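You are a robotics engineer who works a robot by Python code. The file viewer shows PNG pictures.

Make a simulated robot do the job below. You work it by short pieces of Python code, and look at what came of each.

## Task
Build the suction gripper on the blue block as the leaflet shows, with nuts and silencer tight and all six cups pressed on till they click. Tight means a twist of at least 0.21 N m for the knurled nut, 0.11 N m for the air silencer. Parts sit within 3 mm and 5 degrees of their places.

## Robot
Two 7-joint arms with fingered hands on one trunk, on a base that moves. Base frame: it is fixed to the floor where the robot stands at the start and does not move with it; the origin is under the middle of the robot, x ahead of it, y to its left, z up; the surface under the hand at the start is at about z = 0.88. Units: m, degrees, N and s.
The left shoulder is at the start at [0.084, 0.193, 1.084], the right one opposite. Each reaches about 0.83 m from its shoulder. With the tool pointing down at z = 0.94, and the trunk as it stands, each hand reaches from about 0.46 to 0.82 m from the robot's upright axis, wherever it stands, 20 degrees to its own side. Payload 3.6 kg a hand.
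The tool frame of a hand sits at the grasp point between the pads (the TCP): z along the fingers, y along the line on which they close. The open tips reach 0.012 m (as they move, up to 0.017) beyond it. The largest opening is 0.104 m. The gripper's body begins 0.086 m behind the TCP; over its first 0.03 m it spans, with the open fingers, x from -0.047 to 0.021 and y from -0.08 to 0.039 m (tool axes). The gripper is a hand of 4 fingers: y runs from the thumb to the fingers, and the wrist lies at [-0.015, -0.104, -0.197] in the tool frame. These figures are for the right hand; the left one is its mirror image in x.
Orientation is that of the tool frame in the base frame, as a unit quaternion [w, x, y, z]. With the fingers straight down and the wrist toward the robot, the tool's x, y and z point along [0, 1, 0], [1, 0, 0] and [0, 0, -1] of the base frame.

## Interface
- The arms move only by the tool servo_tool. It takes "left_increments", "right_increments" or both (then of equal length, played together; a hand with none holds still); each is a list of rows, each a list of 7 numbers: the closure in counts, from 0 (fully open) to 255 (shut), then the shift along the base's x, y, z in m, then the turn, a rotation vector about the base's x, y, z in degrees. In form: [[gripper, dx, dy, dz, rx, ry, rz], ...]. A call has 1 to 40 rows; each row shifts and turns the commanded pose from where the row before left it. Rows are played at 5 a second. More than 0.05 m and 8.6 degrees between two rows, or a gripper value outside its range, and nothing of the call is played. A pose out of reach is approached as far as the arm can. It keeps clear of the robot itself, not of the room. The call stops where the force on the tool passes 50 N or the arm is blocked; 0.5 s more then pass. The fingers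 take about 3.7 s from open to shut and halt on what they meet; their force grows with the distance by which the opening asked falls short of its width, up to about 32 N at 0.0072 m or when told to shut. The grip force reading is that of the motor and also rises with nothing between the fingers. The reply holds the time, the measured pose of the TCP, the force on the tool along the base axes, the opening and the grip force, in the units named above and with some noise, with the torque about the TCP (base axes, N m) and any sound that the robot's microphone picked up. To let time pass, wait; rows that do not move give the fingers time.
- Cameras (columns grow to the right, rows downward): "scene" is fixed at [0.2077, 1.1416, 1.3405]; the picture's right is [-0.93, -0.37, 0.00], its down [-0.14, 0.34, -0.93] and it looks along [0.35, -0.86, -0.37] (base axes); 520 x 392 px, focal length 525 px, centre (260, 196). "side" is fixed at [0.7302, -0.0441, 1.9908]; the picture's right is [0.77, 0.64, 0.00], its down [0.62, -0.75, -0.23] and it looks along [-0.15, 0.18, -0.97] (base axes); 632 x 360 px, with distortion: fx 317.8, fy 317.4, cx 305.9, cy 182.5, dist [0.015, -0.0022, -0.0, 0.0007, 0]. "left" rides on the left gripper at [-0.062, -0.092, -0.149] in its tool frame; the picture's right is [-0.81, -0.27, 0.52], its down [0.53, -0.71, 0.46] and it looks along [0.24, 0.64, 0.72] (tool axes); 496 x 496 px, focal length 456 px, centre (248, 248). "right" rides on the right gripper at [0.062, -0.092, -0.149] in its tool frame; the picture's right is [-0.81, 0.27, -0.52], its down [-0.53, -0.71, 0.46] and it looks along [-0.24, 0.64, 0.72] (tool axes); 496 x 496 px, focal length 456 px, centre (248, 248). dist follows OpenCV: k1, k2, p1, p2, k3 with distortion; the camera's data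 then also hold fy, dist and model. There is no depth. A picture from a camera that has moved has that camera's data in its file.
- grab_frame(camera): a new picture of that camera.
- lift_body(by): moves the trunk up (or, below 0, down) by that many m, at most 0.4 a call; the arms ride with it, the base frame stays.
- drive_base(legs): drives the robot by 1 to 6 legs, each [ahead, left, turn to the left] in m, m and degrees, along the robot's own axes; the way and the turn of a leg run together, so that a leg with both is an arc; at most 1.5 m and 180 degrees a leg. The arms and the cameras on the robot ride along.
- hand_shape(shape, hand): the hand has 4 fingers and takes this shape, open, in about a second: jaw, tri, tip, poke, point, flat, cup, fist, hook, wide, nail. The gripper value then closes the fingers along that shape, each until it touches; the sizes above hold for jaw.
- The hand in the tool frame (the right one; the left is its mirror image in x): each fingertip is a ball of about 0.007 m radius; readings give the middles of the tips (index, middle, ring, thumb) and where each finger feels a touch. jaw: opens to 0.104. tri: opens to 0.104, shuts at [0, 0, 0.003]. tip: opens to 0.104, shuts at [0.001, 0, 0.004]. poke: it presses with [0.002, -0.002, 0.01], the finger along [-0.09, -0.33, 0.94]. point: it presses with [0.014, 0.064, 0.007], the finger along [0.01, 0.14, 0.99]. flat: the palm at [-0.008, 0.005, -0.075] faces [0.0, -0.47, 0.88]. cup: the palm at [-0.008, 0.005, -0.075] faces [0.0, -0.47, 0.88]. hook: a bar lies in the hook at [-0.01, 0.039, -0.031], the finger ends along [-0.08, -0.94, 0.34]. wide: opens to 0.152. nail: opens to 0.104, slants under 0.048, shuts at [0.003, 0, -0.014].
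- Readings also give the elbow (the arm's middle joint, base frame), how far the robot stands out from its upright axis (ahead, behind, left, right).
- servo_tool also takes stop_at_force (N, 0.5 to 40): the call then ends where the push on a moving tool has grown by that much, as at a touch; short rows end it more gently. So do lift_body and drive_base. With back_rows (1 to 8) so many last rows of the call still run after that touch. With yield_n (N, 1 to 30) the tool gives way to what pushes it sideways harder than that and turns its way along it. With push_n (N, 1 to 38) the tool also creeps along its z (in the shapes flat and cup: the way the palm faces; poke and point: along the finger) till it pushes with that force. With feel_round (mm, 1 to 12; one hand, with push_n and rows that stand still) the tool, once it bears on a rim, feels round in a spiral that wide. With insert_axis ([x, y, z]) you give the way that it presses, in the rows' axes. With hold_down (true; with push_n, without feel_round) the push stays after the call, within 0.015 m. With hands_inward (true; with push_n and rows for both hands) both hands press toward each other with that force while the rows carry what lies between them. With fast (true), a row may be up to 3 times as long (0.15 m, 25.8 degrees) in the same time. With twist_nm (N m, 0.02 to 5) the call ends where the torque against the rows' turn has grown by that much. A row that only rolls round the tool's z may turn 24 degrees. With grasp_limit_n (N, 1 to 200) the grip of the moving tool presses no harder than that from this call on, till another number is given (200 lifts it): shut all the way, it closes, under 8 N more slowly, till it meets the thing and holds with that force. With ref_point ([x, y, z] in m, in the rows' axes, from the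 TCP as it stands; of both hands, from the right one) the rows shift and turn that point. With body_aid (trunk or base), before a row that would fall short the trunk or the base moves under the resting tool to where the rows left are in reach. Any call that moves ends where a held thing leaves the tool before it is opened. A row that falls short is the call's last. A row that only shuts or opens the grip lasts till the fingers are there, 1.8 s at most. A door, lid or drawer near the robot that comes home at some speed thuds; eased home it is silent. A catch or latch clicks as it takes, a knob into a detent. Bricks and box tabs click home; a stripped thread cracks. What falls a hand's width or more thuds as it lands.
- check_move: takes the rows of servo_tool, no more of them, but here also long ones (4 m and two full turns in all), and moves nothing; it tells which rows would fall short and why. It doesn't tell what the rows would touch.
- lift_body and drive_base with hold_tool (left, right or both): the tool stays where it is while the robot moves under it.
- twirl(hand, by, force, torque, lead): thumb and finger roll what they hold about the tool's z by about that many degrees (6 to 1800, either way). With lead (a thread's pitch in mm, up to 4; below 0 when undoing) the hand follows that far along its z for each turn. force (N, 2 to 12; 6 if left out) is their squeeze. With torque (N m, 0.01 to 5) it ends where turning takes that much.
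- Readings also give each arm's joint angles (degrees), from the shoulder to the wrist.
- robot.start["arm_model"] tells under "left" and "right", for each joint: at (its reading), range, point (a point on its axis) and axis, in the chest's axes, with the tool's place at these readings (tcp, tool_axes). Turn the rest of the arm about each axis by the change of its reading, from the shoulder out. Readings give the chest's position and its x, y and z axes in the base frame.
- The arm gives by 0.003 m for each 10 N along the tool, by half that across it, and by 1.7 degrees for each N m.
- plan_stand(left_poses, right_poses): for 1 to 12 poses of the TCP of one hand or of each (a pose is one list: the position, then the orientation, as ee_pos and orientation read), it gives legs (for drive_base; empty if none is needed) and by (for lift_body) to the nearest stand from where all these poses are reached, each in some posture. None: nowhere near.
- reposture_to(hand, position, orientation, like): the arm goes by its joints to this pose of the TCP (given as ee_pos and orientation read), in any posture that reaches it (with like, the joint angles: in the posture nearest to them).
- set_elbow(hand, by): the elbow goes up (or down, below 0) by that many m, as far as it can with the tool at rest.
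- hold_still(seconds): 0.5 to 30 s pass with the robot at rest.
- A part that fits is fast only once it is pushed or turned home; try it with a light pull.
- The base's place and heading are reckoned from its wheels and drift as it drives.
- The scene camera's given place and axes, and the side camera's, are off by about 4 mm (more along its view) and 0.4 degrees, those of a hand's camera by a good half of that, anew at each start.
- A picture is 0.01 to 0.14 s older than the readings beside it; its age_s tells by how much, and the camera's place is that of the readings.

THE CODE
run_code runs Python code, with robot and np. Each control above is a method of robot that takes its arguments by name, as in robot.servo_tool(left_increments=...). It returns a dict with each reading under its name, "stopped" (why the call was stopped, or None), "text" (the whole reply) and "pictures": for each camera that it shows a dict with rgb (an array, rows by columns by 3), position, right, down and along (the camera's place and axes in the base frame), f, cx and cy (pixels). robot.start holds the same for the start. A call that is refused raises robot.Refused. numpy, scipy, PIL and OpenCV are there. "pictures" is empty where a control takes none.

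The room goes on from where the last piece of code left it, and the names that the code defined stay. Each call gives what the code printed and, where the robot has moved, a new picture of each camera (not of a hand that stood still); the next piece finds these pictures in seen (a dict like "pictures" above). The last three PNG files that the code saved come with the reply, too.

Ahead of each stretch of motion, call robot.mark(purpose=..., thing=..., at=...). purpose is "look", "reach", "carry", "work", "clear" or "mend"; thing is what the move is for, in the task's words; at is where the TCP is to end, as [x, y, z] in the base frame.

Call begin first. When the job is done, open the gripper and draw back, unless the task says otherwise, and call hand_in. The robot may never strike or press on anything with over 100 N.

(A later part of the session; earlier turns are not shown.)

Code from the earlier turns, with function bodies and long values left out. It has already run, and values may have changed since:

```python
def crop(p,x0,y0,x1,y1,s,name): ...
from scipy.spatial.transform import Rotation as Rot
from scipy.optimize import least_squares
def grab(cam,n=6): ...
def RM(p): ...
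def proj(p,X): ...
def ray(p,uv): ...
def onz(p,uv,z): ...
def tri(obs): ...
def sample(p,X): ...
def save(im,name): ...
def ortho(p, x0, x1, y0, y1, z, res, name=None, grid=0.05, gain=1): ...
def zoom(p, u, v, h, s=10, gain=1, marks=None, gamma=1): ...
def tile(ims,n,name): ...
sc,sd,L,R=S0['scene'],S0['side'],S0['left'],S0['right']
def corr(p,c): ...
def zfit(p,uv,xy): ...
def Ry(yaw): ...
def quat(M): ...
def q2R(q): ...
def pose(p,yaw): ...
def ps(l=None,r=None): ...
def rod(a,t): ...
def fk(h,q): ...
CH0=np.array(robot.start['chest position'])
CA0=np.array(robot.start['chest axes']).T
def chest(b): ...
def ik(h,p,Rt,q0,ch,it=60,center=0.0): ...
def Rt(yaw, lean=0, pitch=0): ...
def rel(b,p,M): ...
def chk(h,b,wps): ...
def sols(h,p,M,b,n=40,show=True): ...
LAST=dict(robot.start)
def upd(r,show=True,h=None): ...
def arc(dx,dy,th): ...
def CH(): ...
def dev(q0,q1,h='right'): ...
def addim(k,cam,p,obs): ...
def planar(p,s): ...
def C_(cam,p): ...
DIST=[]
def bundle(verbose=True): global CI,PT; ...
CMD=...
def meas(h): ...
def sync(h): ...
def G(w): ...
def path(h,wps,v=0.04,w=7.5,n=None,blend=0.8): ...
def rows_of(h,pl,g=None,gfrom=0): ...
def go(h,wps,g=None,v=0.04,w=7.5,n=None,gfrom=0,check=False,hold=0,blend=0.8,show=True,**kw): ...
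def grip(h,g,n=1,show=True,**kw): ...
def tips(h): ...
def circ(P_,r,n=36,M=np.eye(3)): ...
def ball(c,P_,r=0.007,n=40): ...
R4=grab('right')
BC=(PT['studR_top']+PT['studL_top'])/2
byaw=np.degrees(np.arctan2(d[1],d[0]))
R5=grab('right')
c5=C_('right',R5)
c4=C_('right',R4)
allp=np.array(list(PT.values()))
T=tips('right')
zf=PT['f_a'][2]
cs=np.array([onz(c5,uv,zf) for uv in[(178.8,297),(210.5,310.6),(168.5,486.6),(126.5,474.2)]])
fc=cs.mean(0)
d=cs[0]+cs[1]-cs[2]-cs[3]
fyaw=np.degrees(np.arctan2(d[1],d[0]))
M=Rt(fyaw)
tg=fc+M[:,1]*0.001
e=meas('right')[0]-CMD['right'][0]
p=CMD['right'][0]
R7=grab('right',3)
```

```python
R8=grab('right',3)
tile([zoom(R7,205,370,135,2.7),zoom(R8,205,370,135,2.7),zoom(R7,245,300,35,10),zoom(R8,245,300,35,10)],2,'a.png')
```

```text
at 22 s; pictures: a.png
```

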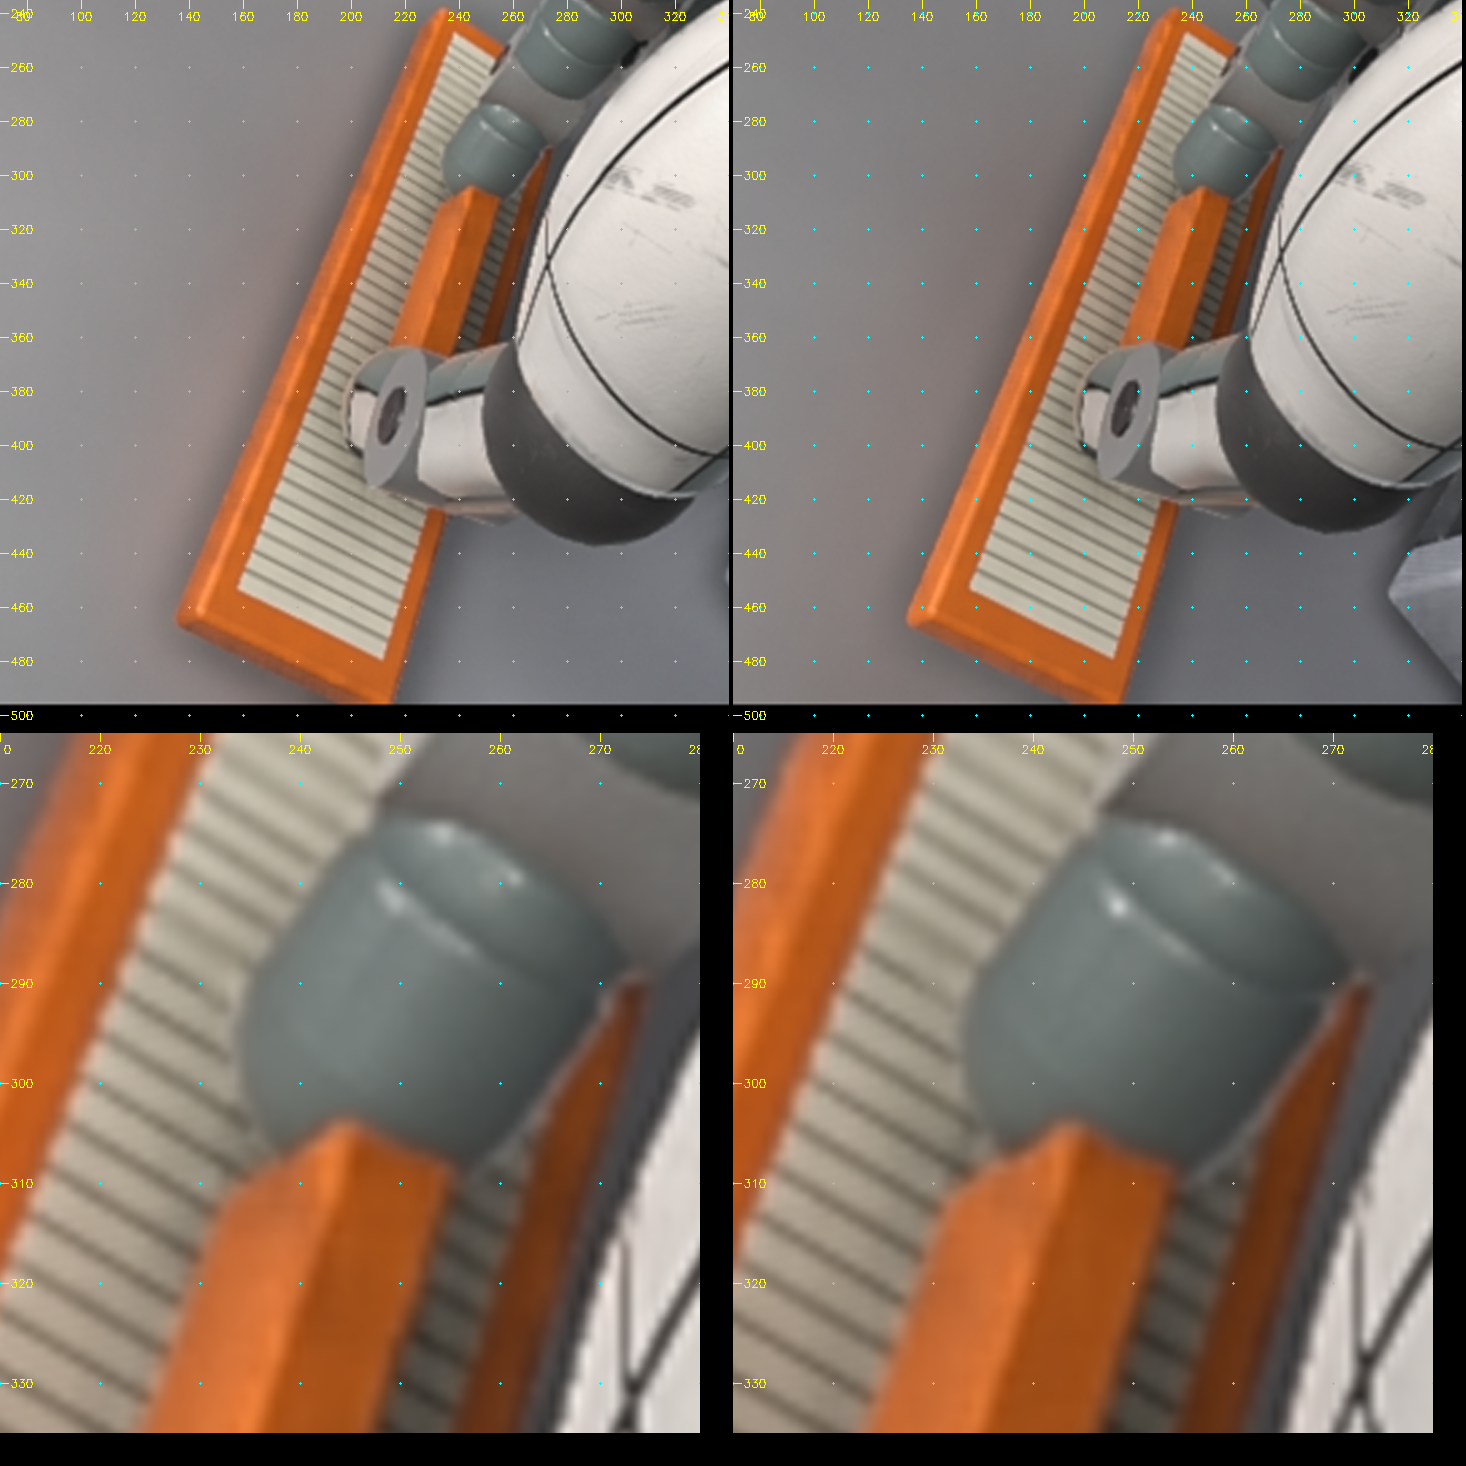

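```python
robot.mark(purpose='carry',thing='orange filter',at=[float(BC[0]),float(BC[1]),0.926])
r=go('right',[((0.915,0.045,0.99),Rt(29,0,-1.5)),((0.60,0.24,1.002),Rt(74,0,-1.5)),((0.535,0.38,1.002),Rt(byaw,0,-1.5)),((BC[0],BC[1]+0.001,0.992),None),((BC[0],BC[1]+0.001,0.951),None)],v=0.03,check=True)
```

```text
t: 28.0
right_ee_pos: [0.5274, 0.486, 0.95]
right_orientation: [-0.002, -0.036, 0.999, 0.013]
right_force: [-1.0, 0.1, 0.5]
right_wrist_torque: [0.02, -0.01, -0.02]
right_width: 0.0298
right_grasp_force: 5.6
right_shape: tip
right_fingertips: [[0.0, 0.0201, 0.0037], [-0.0074, -0.0017, -0.0592], [-0.0256, -0.0039, -0.0659], [-0.0006, -0.0216, 0.0019]]
right_touch: [[-0.0006, 0.0156, 0.0036], -, -, [-0.0002, -0.0171, 0.0023]]
right_joint angles: [122.4, 23.0, -77.1, 102.0, 86.8, -64.1, 7.5]
right_elbow: [0.5771, 0.0933, 1.0805]
right joints allow a turn about the tool's z of: [180.0, -110.0]
stopped: None | err mm [ 0.4  0.4 -1. ] deg [-0.02  0.17 -0.01]
at 28 s; pictures: scene, right, side
```

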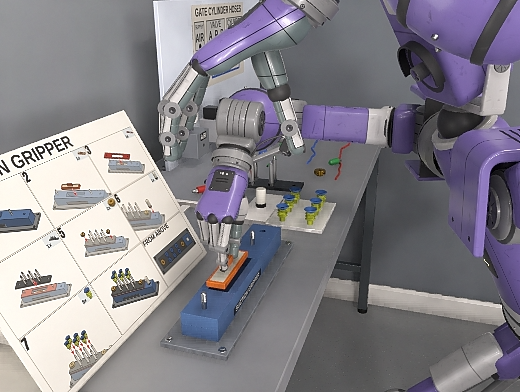

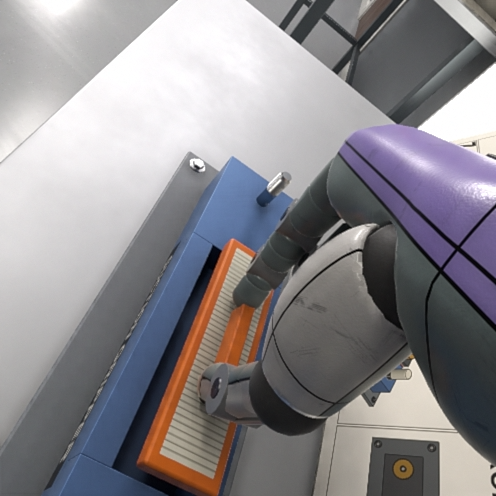

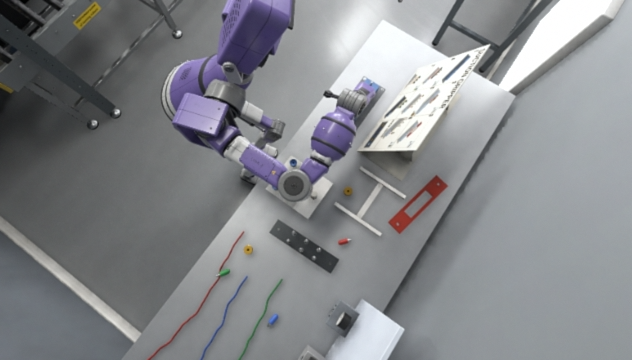

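```python
R9=grab('right',4); c9=C_('right',R9); S9=grab('scene',4); allp=np.array(list(PT.values()))
tile([zoom(R9,245,205,55,6.5,1.2,proj(c9,allp)),zoom(R9,145,440,72,5,1.3,proj(c9,allp)),zoom(S9,227,272,35,10,1.1,proj(C_('scene',S9),allp))],2,'a.png')
```

```text
at 28 s; pictures: a.png
```

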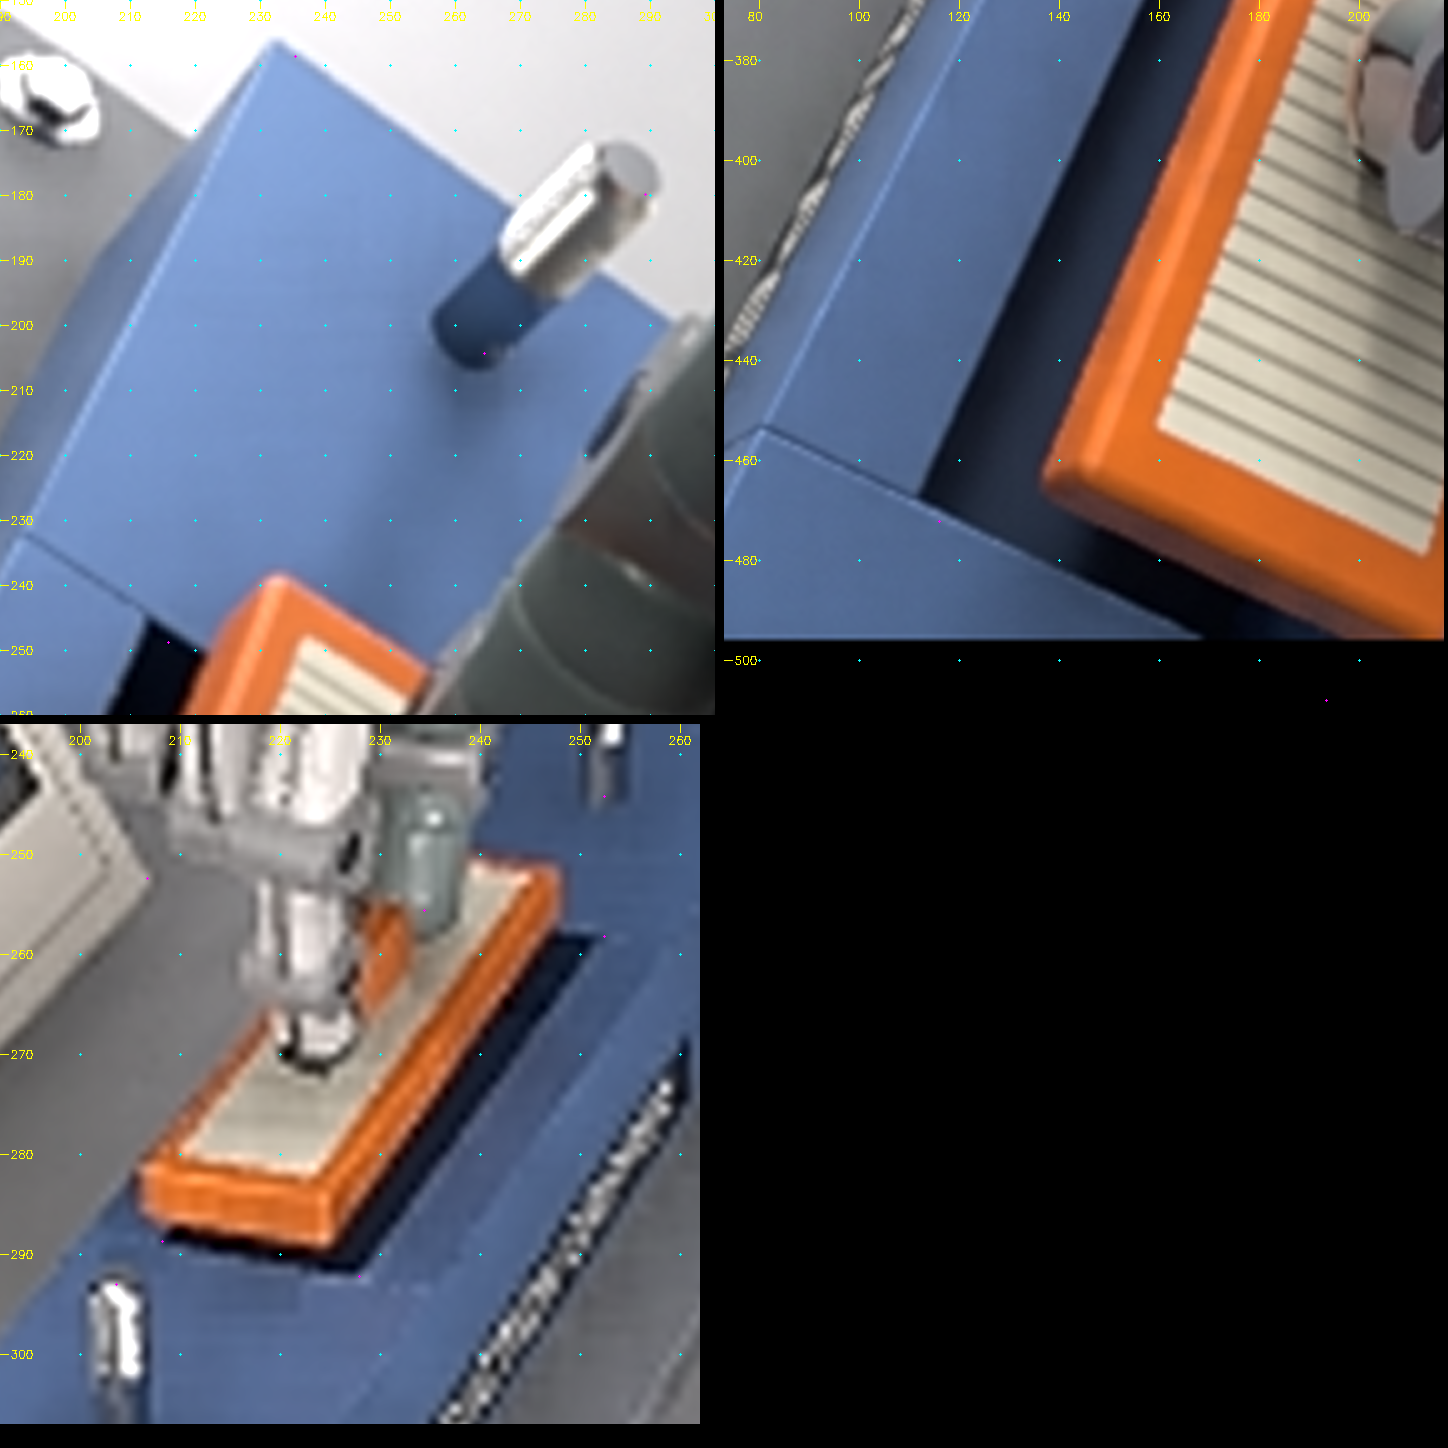

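```python
addim('R9','right',R9,dict(blk_NL=(232.7,155.6),studL_top=(286.5,175.8),studL_base=(262.5,201.5),pk_NL=(213,244.7),pk_NR=(111.7,467.2)))
DIST[:]=[('studL_top','studR_top',0.21)]
bundle(['pk_FR','pk_NR','pk_FL','pk_NL','studR_top','studL_top','studL_base','studR_base','blk_NL','f_a','sil_hole'])
def pnp(obs,p0,yaw0,prior=None):
    def res(x):
        Q=Rot.from_euler('ZYX',x[3:],degrees=True).as_matrix()
        r=[(proj(c,x[:3]+Q@np.array(m))-uv)/s for c,m,uv,s in obs]
        if prior is not None: r.append((x-np.r_[p0,yaw0,0,0])/np.array(prior))
        return np.concatenate(r)
    s=least_squares(res,np.r_[p0,yaw0,0,0],x_scale=[.001]*3+[1]*3)
    sd_=np.sqrt(np.diag(np.linalg.pinv(s.jac.T@s.jac))); print('pose',s.x,'\n sd',sd_,'\n res',np.round(s.fun,1)); return s.x
def blk():
    global BC,byaw,EL,EW,ZB
    a=(PT['studR_top']+PT['studR_base'])/2;b=(PT['studL_top']+PT['studL_base'])/2
    BC=(a+b)/2; ZB=PT['sil_hole'][2]; BC[2]=ZB; d=b-a; byaw=np.degrees(np.arctan2(d[1],d[0])); EL=np.array([np.cos(np.radians(byaw)),np.sin(np.radians(byaw)),0]); EW=np.array([EL[1],-EL[0],0]); print('block',BC,byaw)
blk()
def inb(P_): return np.round(np.array([(P_-BC)@EL,(P_-BC)@EW,P_[2]-ZB])*1000,1)
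for n in ['pk_FR','pk_NR','pk_FL','pk_NL','blk_NL','blk_FL','blk_NR','blk_FR','sil_hole']: print(n,inb(PT[n]))
a,b=0.0503,0.0112; cs_=CI['sc']; c9=CI['R9']
x=pnp([(c9,(a,b,0),(236.3,247.5),.5),(c9,(-a,b,0),(159.3,453.5),.5),(c9,(-a,-b,0),(213.3,479.4),.5),(cs_,(a,b,0),(224,282),.4),(cs_,(-a,b,0),(245.5,252),.4),(cs_,(a,-b,0),(209.7,280),.4)],[0.527,0.485,0.939],94)
print(inb(x[:3]))
```

```text
scene [ 2.  -1.5  0. ] [ 0.21 -0.28  0.13]
side [-1.8  0.5  1.2] [0.19 0.02 0.19]
left [0.1 1.6 1.4] [-0.08  0.04  0.02]
right [ 0.9  0.6 -2.7] [ 0.13  0.18 -0.11]
stands {0: array([ 1.1,  0.2, -0.2])} D {'L': array([0. , 0.1, 0. ]), 'R': array([ 0.1, -0.2, -0.1]), 'R1': array([ 0. , -0.1, -0. ]), 'R2': array([-0.4,  0.3,  0.2]), 'R3': array([ 0.2, -0.1, -0.2]), 'R9': array([0.1, 0.1, 0. ])}
pk_FR [0.5445 0.4295 0.927 ] {'sc': (0.4, 0.1), 'sd': (0.5, 0.2), 'L': (-0.1, -0.6), 'R1': (-0.3, -0.0)}
pk_NR [0.5126 0.4269 0.9271] {'sc': (-0.1, 0.2), 'sd': (-0.4, 0.1), 'R9': (0.0, -0.0)}
pk_FL [0.5367 0.5398 0.927 ] {'sc': (0.1, -0.0), 'sd': (0.3, -0.2), 'L': (0.1, -0.0)}
pk_NL [0.5051 0.5378 0.927 ] {'sc': (-0.0, 0.1), 'sd': (-0.2, -0.2), 'L': (-0.0, 0.0), 'R9': (0.0, 0.1)}
studR_top [0.5329 0.3788 0.9522] {'sc': (-0.0, 0.2), 'L': (-0.1, 0.0), 'R1': (-0.0, 0.0)}
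studL_top [0.5175 0.5883 0.9521] {'sc': (0.1, -0.2), 'L': (-0.1, 0.2), 'R9': (0.1, 0.2)}
studL_base [0.518  0.5883 0.9271] {'sc': (-0.3, 0.1), 'L': (0.5, -0.2), 'R9': (-0.2, -0.2)}
studR_base [0.5328 0.3791 0.927 ] {'sc': (-0.0, 0.1), 'L': (0.0, -0.0)}
blk_NL [0.4888 0.6054 0.927 ] {'sc': (0.0, 0.0), 'sd': (-0.1, 0.1), 'R9': (0.1, -0.0)}
f_a [0.9737 0.0642 0.8901] {'L': (0.1, 0.3), 'R': (0.4, 0.3), 'R1': (0.1, -0.3), 'R2': (0.3, 0.4), 'R3': (-0.2, -0.3)}
sil_hole [0.5363 0.3215 0.927 ] {'sc': (0.1, -0.1), 'sd': (0.1, -0.1), 'L': (-0.1, 0.0), 'R1': (0.1, 0.0)}
block [0.5253 0.4836 0.927 ] 94.12690994980115
pk_FR [-55.4  15.2   0. ]
pk_NR [-55.7 -16.8   0.1]
pk_FL [55.2 15.4  0. ]
pk_NL [ 55.4 -16.2   0. ]
blk_NL [124.1 -27.6   0. ]
blk_FL [124.   27.4  -0. ]
blk_NR [-188.9  -28.1    0. ]
blk_FR [-189.5   27.2   -0. ]
sil_hole [-162.5   -0.7    0. ]
pose [ 0.5288  0.4852  0.9403 94.7361  0.7566  0.1542] 
 sd [0.0002 0.0002 0.0003 0.1806 0.329  1.0813] 
 res [ 0.3 -1.5 -1.   0.1  0.8  0.9 -0.9  1.6  0.2 -0.7 -0.3  1. ]
[ 1.3  3.6 13.3]
at 28 s; pictures: none, as the robot has not moved
```

```python
p=CMD['right'][0]-EW*0.0038-EL*0.0013
r=go('right',[(p+[0,0,-0.002],Rt(byaw-0.55,0,-2))],n=2)
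R10=grab('right',3); S10=grab('scene',3)
tile([zoom(R10,230,235,35,7,1.2),zoom(R10,160,455,60,4.1,1.3),zoom(S10,227,272,30,8,1.1)],3,'a.png')
```

```text
t: 28.9
right_ee_pos: [0.5237, 0.4842, 0.9474]
right_orientation: [-0.001, -0.031, 0.999, 0.013]
right_force: [0.7, 0.3, 0.3]
right_wrist_torque: [0.0, 0.02, 0.02]
right_width: 0.0292
right_grasp_force: 5.8
right_shape: tip
right_fingertips: [[0.0, 0.0201, 0.0037], [-0.0074, -0.0017, -0.0592], [-0.0256, -0.0039, -0.0659], [0.0015, -0.0218, 0.0027]]
right_touch: [[0.0001, 0.0165, 0.0039], -, -, [0.0004, -0.016, 0.003]]
right_joint angles: [122.3, 23.5, -77.2, 103.3, 86.0, -64.0, 9.0]
right_elbow: [0.5762, 0.0941, 1.0803]
right joints allow a turn about the tool's z of: [180.0, -130.0]
stopped: None | err mm [ 0.4  0.2 -1.6] deg [-0.51  0.04 -0.02]
at 29 s; pictures: scene, side, a.png
```

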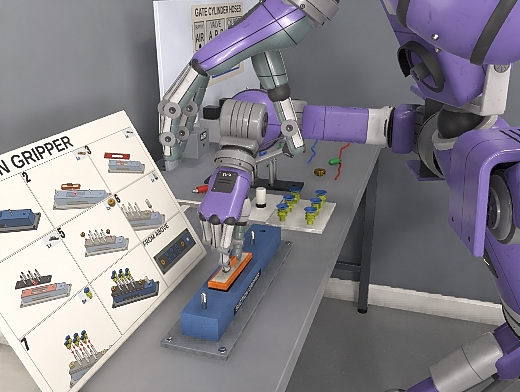

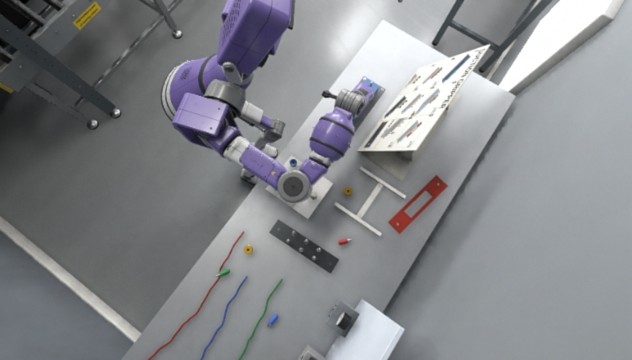

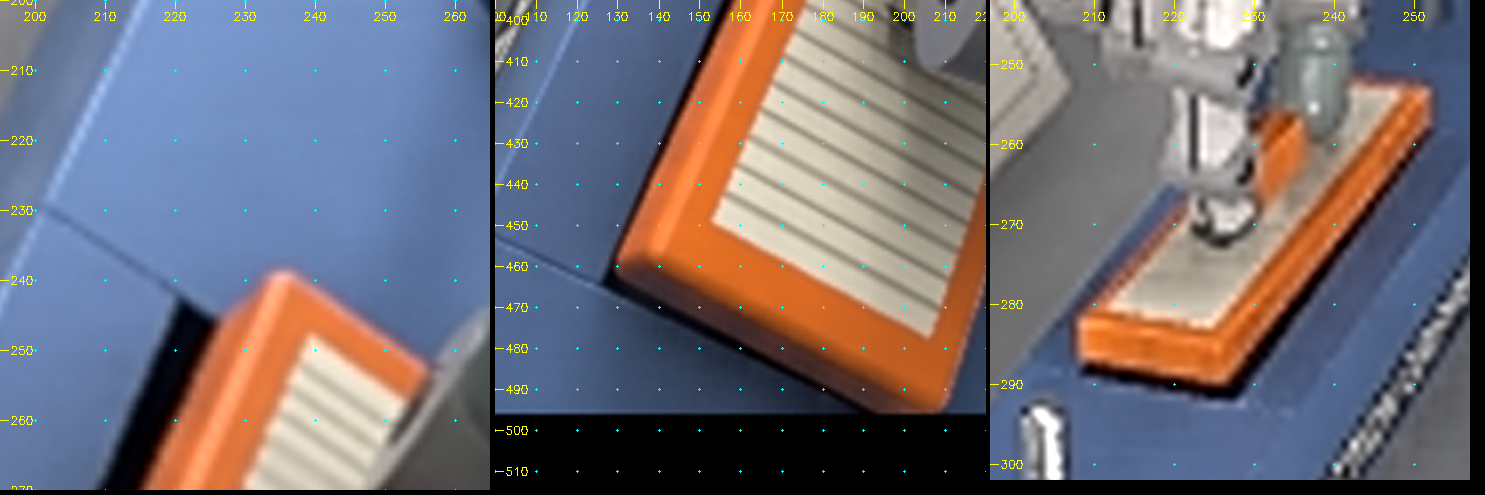

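```python
def reloc(c,obs):
    def res(x):
        q=dict(c);q['position']=c['position']+x
        return np.concatenate([(proj(q,PT[n])-uv)/0.5 for n,uv in obs.items()]+[x/0.001])
    s=least_squares(res,np.zeros(3),x_scale=.001); q=dict(c);q['position']=c['position']+s.x; print('reloc',np.round(s.x*1000,2),np.round(s.fun,1)); return q
c=reloc(C_('right',R10),dict(pk_NL=(220.8,241.8),pk_NR=(125.7,464.5)))
x=pnp([(c,(a,b,0),(239,247.7),.5),(c,(-a,b,0),(152.5,449.5),.5),(c,(-a,-b,0),(207,477.8),.5),(cs_,(a,b,0),(225,283),.5),(cs_,(-a,b,0),(248.5,253.5),.5),(cs_,(a,-b,0),(211.5,280.7),.5)],[0.527,0.485,0.939],94)
print(inb(x[:3]))
```

```text
reloc [-0.36  0.26  0.01] [ 0.2  0.1 -0.2 -0.1 -0.4  0.3  0. ]
pose [ 0.5253  0.4828  0.9376 92.0814  0.3756 -0.8793] 
 sd [0.0002 0.0002 0.0004 0.1877 0.3712 1.2026] 
 res [ 0.2 -0.9 -0.3 -0.2  0.5  0.9 -0.2  1.5  1.6  0.1 -0.7  0.5]
[-0.8 -0.  10.6]
at 29 s; pictures: none, as the robot has not moved
```

```python
p=CMD['right'][0]+EL*0.0005-EW*0.0003
r=go('right',[(p+[0,0,-0.001],Rt(byaw+1.0,0,-2)),(p+[0,0,-0.028],None)],v=0.002,w=1,stop_at_force=2)
```

```text
t: 32.3
right_ee_pos: [0.5238, 0.4833, 0.9289]
right_orientation: [-0.003, -0.045, 0.999, 0.016]
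right_force: [0.6, -0.6, 0.6]
right_wrist_torque: [-0.03, 0.03, 0.0]
right_width: 0.0304
right_grasp_force: 6.2
right_shape: tip
right_fingertips: [[0.0004, 0.0208, 0.0031], [-0.0074, -0.0017, -0.0592], [-0.0256, -0.0039, -0.0659], [0.0015, -0.0218, 0.0027]]
right_touch: [[-0.0001, 0.016, 0.0035], -, -, [0.0007, -0.0174, 0.0045]]
right_joint angles: [120.6, 23.8, -78.9, 103.3, 85.5, -61.5, 6.8]
right_elbow: [0.578, 0.092, 1.0717]
right joints allow a turn about the tool's z of: [180.0, -130.0]
stopped in row 15 (right hand): the force on the tool changed by as much as was asked; the commanded pose now lies on the row's line, as far along as the tool got
stopped: stopped in row 15 (right hand): the force on the tool changed by as much as was asked; the commanded pose now lies on the row's line, as far along as the tool got | err mm [ 0.8 -1.2  7.9] deg [-0.18  0.25  0.04]
at 32 s; pictures: scene, right, side
```

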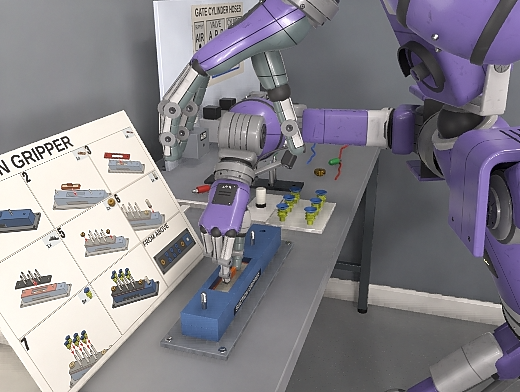

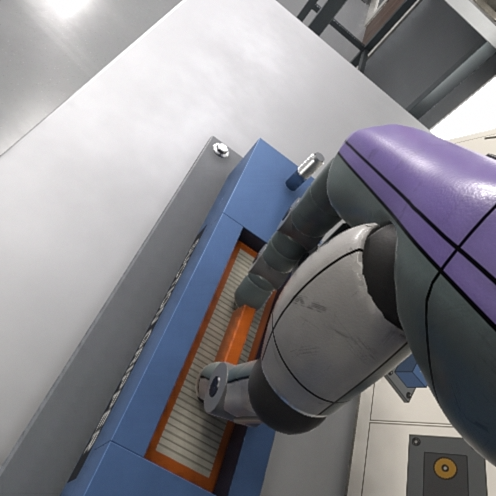

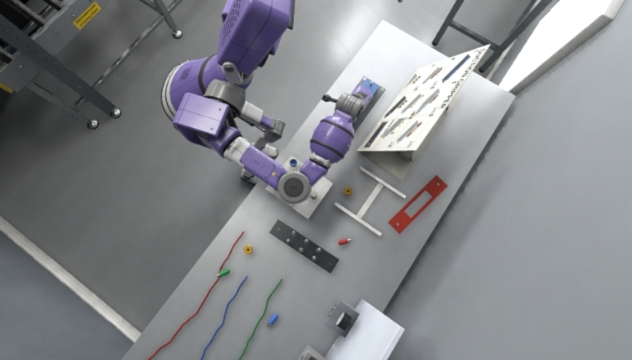

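```python
robot.mark(purpose='clear',thing='orange filter',at=[0.535,0.40,1.0])
r=grip('right',G(0.042),show=False)
p=CMD['right'][0]
r=go('right',[(p+[0,0,0.055],None),((0.545,0.38,1.0),Rt(85))],v=0.025,blend=0.6)
R11=grab('right',4); S11=grab('scene',4); allp=np.array(list(PT.values()))
tile([zoom(R11,220,200,90,4.5,1.2,proj(C_('right',R11),allp)),zoom(S11,227,272,30,12,1.1)],2,'a.png')
```

```text
t: 35.8
right_ee_pos: [0.5451, 0.3806, 0.9999]
right_orientation: [-0.001, 0.042, 0.999, -0.002]
right_force: [-0.3, -0.5, 0.5]
right_wrist_torque: [-0.03, -0.03, 0.05]
right_width: 0.0427
right_grasp_force: 0.1
right_shape: tip
right_fingertips: [[0.0003, 0.0274, 0.0039], [-0.008, -0.0047, -0.0478], [-0.0246, -0.0073, -0.056], [0.0001, -0.0291, 0.0034]]
right_joint angles: [127.9, 40.2, -72.4, 115.2, 93.1, -71.0, 14.3]
right_elbow: [0.5651, -0.0008, 1.1071]
right joints allow a turn about the tool's z of: [190.0, -170.0]
stopped: None | err mm [ 0.1  0.6 -0.1] deg [-0.22  0.12  0.19]
at 36 s; pictures: scene, right, side, a.png
```

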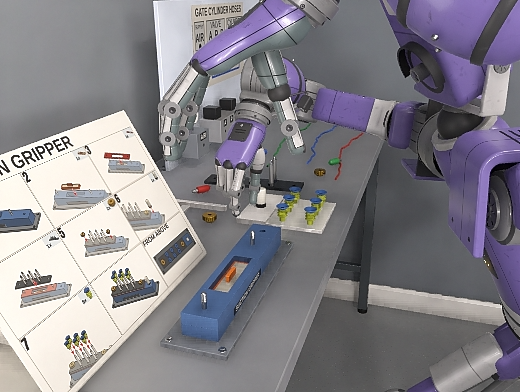

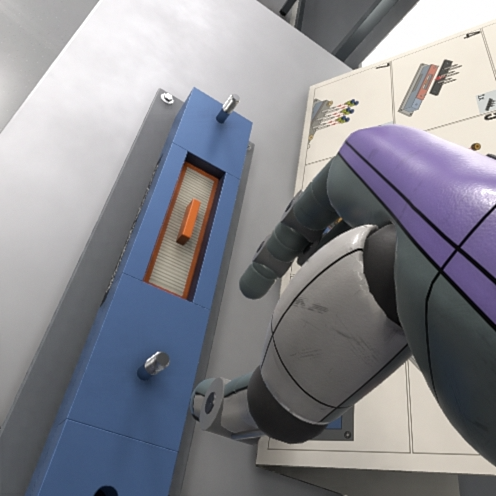

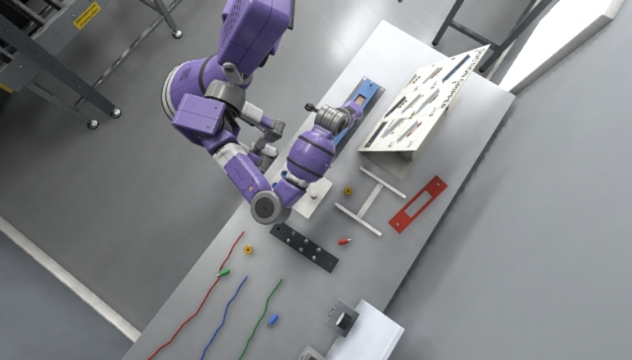

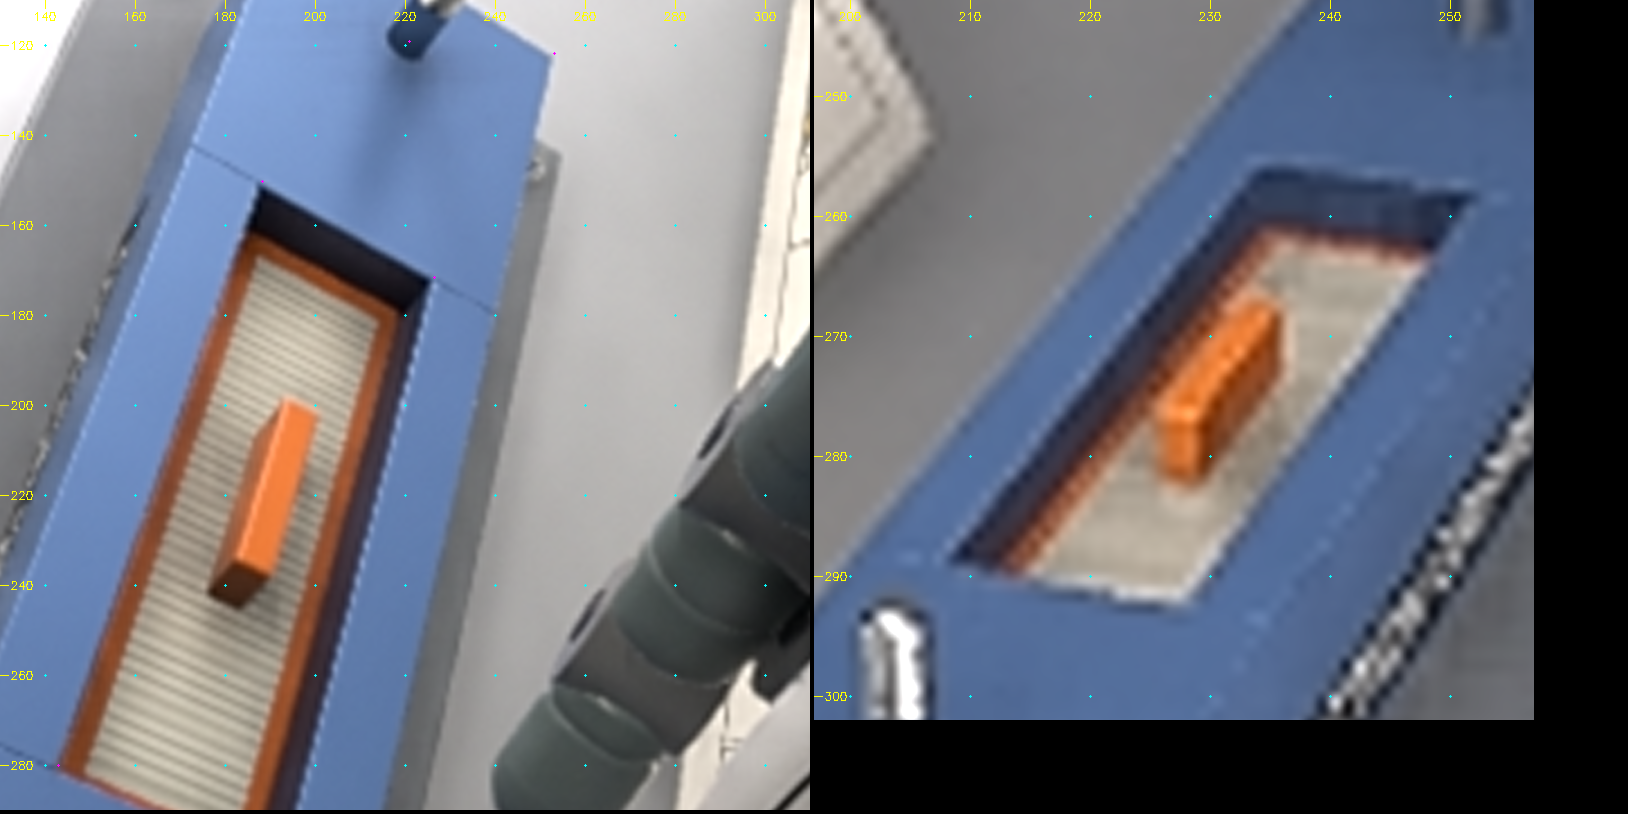

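```python
tile([zoom(R11,225,105,36,9,1.1,proj(C_('right',R11),allp)),zoom(R11,155,365,27,12,1.2,proj(C_('right',R11),allp)),zoom(R11,168,290,32,10,1.3,proj(C_('right',R11),allp)),zoom(R11,205,175,32,10,1.2)],2,'a.png')
```

```text
at 36 s; pictures: a.png
```

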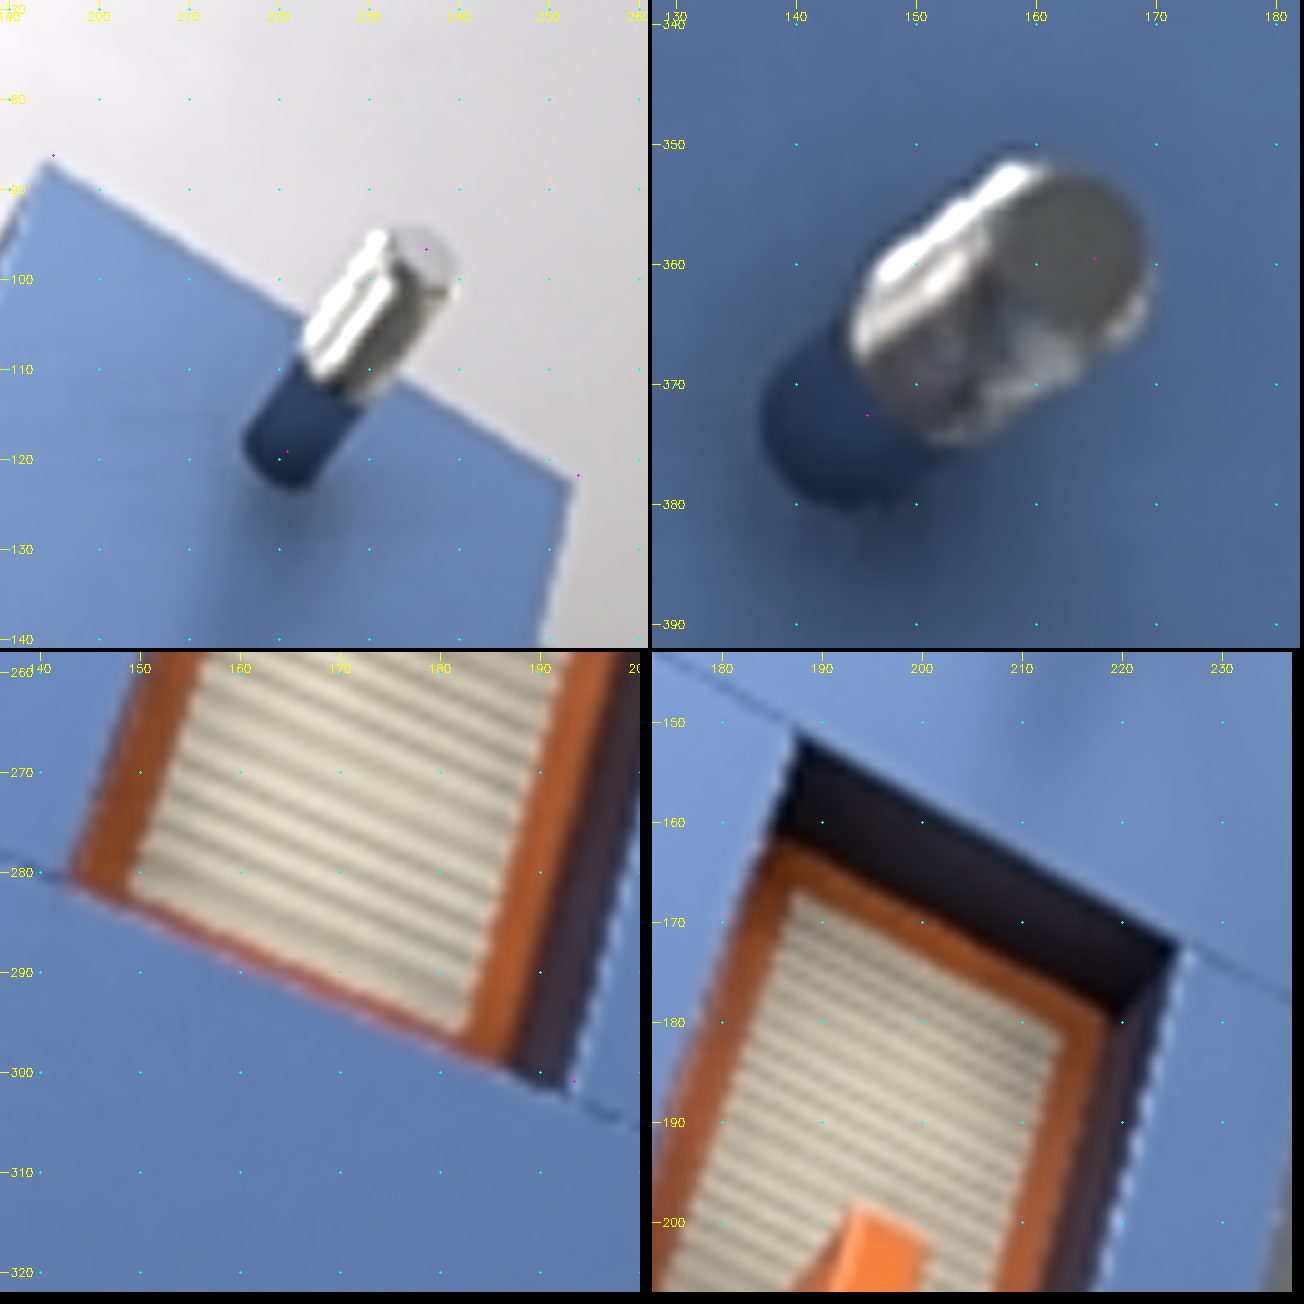

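```python
addim('R11','right',R11,dict(blk_NL=(194,86.6),blk_FL=(253,122.4),studL_top=(236,97.3),studL_base=(221,119),studR_top=(162.9,359),studR_base=(144.4,372.9),pk_NL=(187.5,150.7),pk_FL=(226.2,172),pk_NR=(142.6,281),pk_FR=(192.7,302.2)))
bundle(['studR_top','studL_top','studL_base','studR_base','g_FR','g_NR','g_holeR','leafA','leafB']); blk()
c=CI['R11'];cs_=CI['sc']
x=pnp([(c,(a,b,0),(187,166.6),.5),(c,(a,-b,0),(214.3,181.2),.5),(c,(-a,b,0),(148.5,281.7),.5),(c,(-a,-b,0),(182.3,296.6),.5),(c,(.015,.003,.0117),(193,197.7),.5),(c,(.015,-.003,.0117),(201,202),.5),(cs_,(-a,-b,0),(235,261.7),.5),(cs_,(.015,0,.0117),(227.5,276.5),.5)],[0.527,0.485,0.92],94);print(inb(x[:3]))
D11=grab('side',4)
def armpts(h,q,ch):
    t,T,pts,ax=fk(h,q); c_,A=ch; t=A@t+c_;T=A@T;pts=pts@A.T+c_;ax=ax@A.T
    W=pts[5]; a6=ax[5]; f=-ax[4] if (W-pts[4])@ax[4]<0 else ax[4]; u=np.cross(a6,f); out={}
    out['wrist']=np.concatenate([circ(W+a6*s,r_,24,np.c_[f,u,a6]) for s,r_ in[(-0.042,0.04),(0,0.045),(0.042,0.04)]])
    out['fore']=np.concatenate([circ(W-f*s,r_,24,np.c_[a6,u,f]) for s,r_ in[(0.05,0.045),(0.09,0.055),(0.13,0.062),(0.17,0.058),(0.21,0.045)]])
    sx=1 if h=='right' else -1
    cp=np.array([0.062*sx,-0.092,-0.149]);al=np.array([-0.24*sx,0.64,0.72]);ri=np.array([-0.81,0.27*sx,-0.52*sx]);dn=np.array([-0.53*sx,-0.71,0.46])
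    out['cam']=np.array([cp-al*k+ri*i+dn*j for k in(0,0.03) for i in(-.016,.016) for j in(-.016,.016)])@T.T+t
    a7=ax[6]*np.sign(ax[6]@(t-W)); out['flange']=np.concatenate([circ(W+a7*s,0.04,24,np.c_[a6,np.cross(a7,a6),a7]) for s in(0.05,0.075)])
    out['elbow']=np.concatenate([circ(pts[3]+ax[3]*s,0.045,24,np.c_[f,np.cross(ax[3],f),ax[3]]) for s in(-0.04,0.04)])
    return out
ap=np.concatenate(list(armpts('right',LAST['right_joint angles'],CH()).values()))
tile([zoom(D11,315,140,60,6,1.2,proj(C_('side',D11),ap)),zoom(S11,260,130,60,6,1.2,proj(C_('scene',S11),ap)),zoom(sd,275,45,45,8,1.2,proj(CI['sd'],np.concatenate(list(armpts('left',robot.start['left_joint angles'],(CH0,CA0)).values())))),zoom(sd,415,150,45,8,1.2)],2,'a.png')
```

```text
scene [ 1.9 -1.4 -0.6] [ 0.22 -0.28  0.13]
side [-1.8  0.5  0.9] [0.19 0.02 0.19]
left [0.2 1.6 1.3] [-0.08  0.02  0.02]
right [ 1.2  0.7 -2.9] [ 0.14  0.16 -0.12]
stands {0: array([ 1.1,  0.2, -0.6])} D {'L': array([0. , 0.1, 0. ]), 'R': array([ 0.1, -0.2, -0.1]), 'R1': array([-0. , -0.1, -0. ]), 'R2': array([-0.3,  0.4,  0.3]), 'R3': array([ 0.1, -0. , -0.1]), 'R9': array([-0.1,  0.2, -0.1]), 'R11': array([ 0.2, -0.1,  0.1])}
studR_top [0.5326 0.3788 0.9521] {'sc': (0.1, 0.2), 'L': (-0.1, 0.4), 'R1': (-0.4, 0.0), 'R11': (0.3, 0.3)}
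studL_top [0.5177 0.5883 0.952 ] {'sc': (0.1, -0.2), 'L': (-0.2, 0.1), 'R9': (0.1, 0.3), 'R11': (-0.1, -0.2)}
studL_base [0.5181 0.5885 0.927 ] {'sc': (-0.4, 0.2), 'L': (0.3, -0.2), 'R9': (-0.0, -0.3), 'R11': (-0.4, 0.4)}
studR_base [0.5327 0.3789 0.9269] {'sc': (0.1, 0.1), 'L': (0.2, 0.1), 'R11': (0.1, 0.0)}
g_FR [0.9249 0.2233 0.8856] {'L': (-0.3, 0.1), 'R': (0.0, -0.1), 'sd': (0.1, -0.1), 'R2': (0.0, 0.3)}
g_NR [0.8691 0.2307 0.8855] {'L': (-0.2, -0.3), 'R': (-0.1, -0.0), 'sd': (-0.3, -0.1)}
g_holeR [0.8997 0.247  0.8855] {'L': (-0.1, -0.0), 'R': (0.1, 0.2), 'sd': (0.0, -0.1)}
leafA [0.7794 0.3773 1.1465] {'sc': (-0.1, 0.1), 'sd': (-0.4, 0.2), 'L': (-0.3, -0.0)}
leafB [0.6297 0.3695 0.8875] {'sc': (-0.2, -0.0), 'sd': (-0.1, -0.1), 'L': (-0.2, 0.4), 'R1': (0.4, 0.3)}
block [0.5253 0.4836 0.9269] 94.01714451732933
pose [ 0.5254  0.4841  0.9176 93.9759  0.3777 -0.9267] 
 sd [0.0002 0.0004 0.0004 0.1922 0.3077 0.9816] 
 res [-0.1  0.4 -0.4 -0.4 -0.3  0.4  0.4 -0.8  0.4  0.5  0.4 -0.1  1.2  0.9  0.  -0.6]
[ 0.5  0.2 -9.3]
at 36 s; pictures: a.png
```

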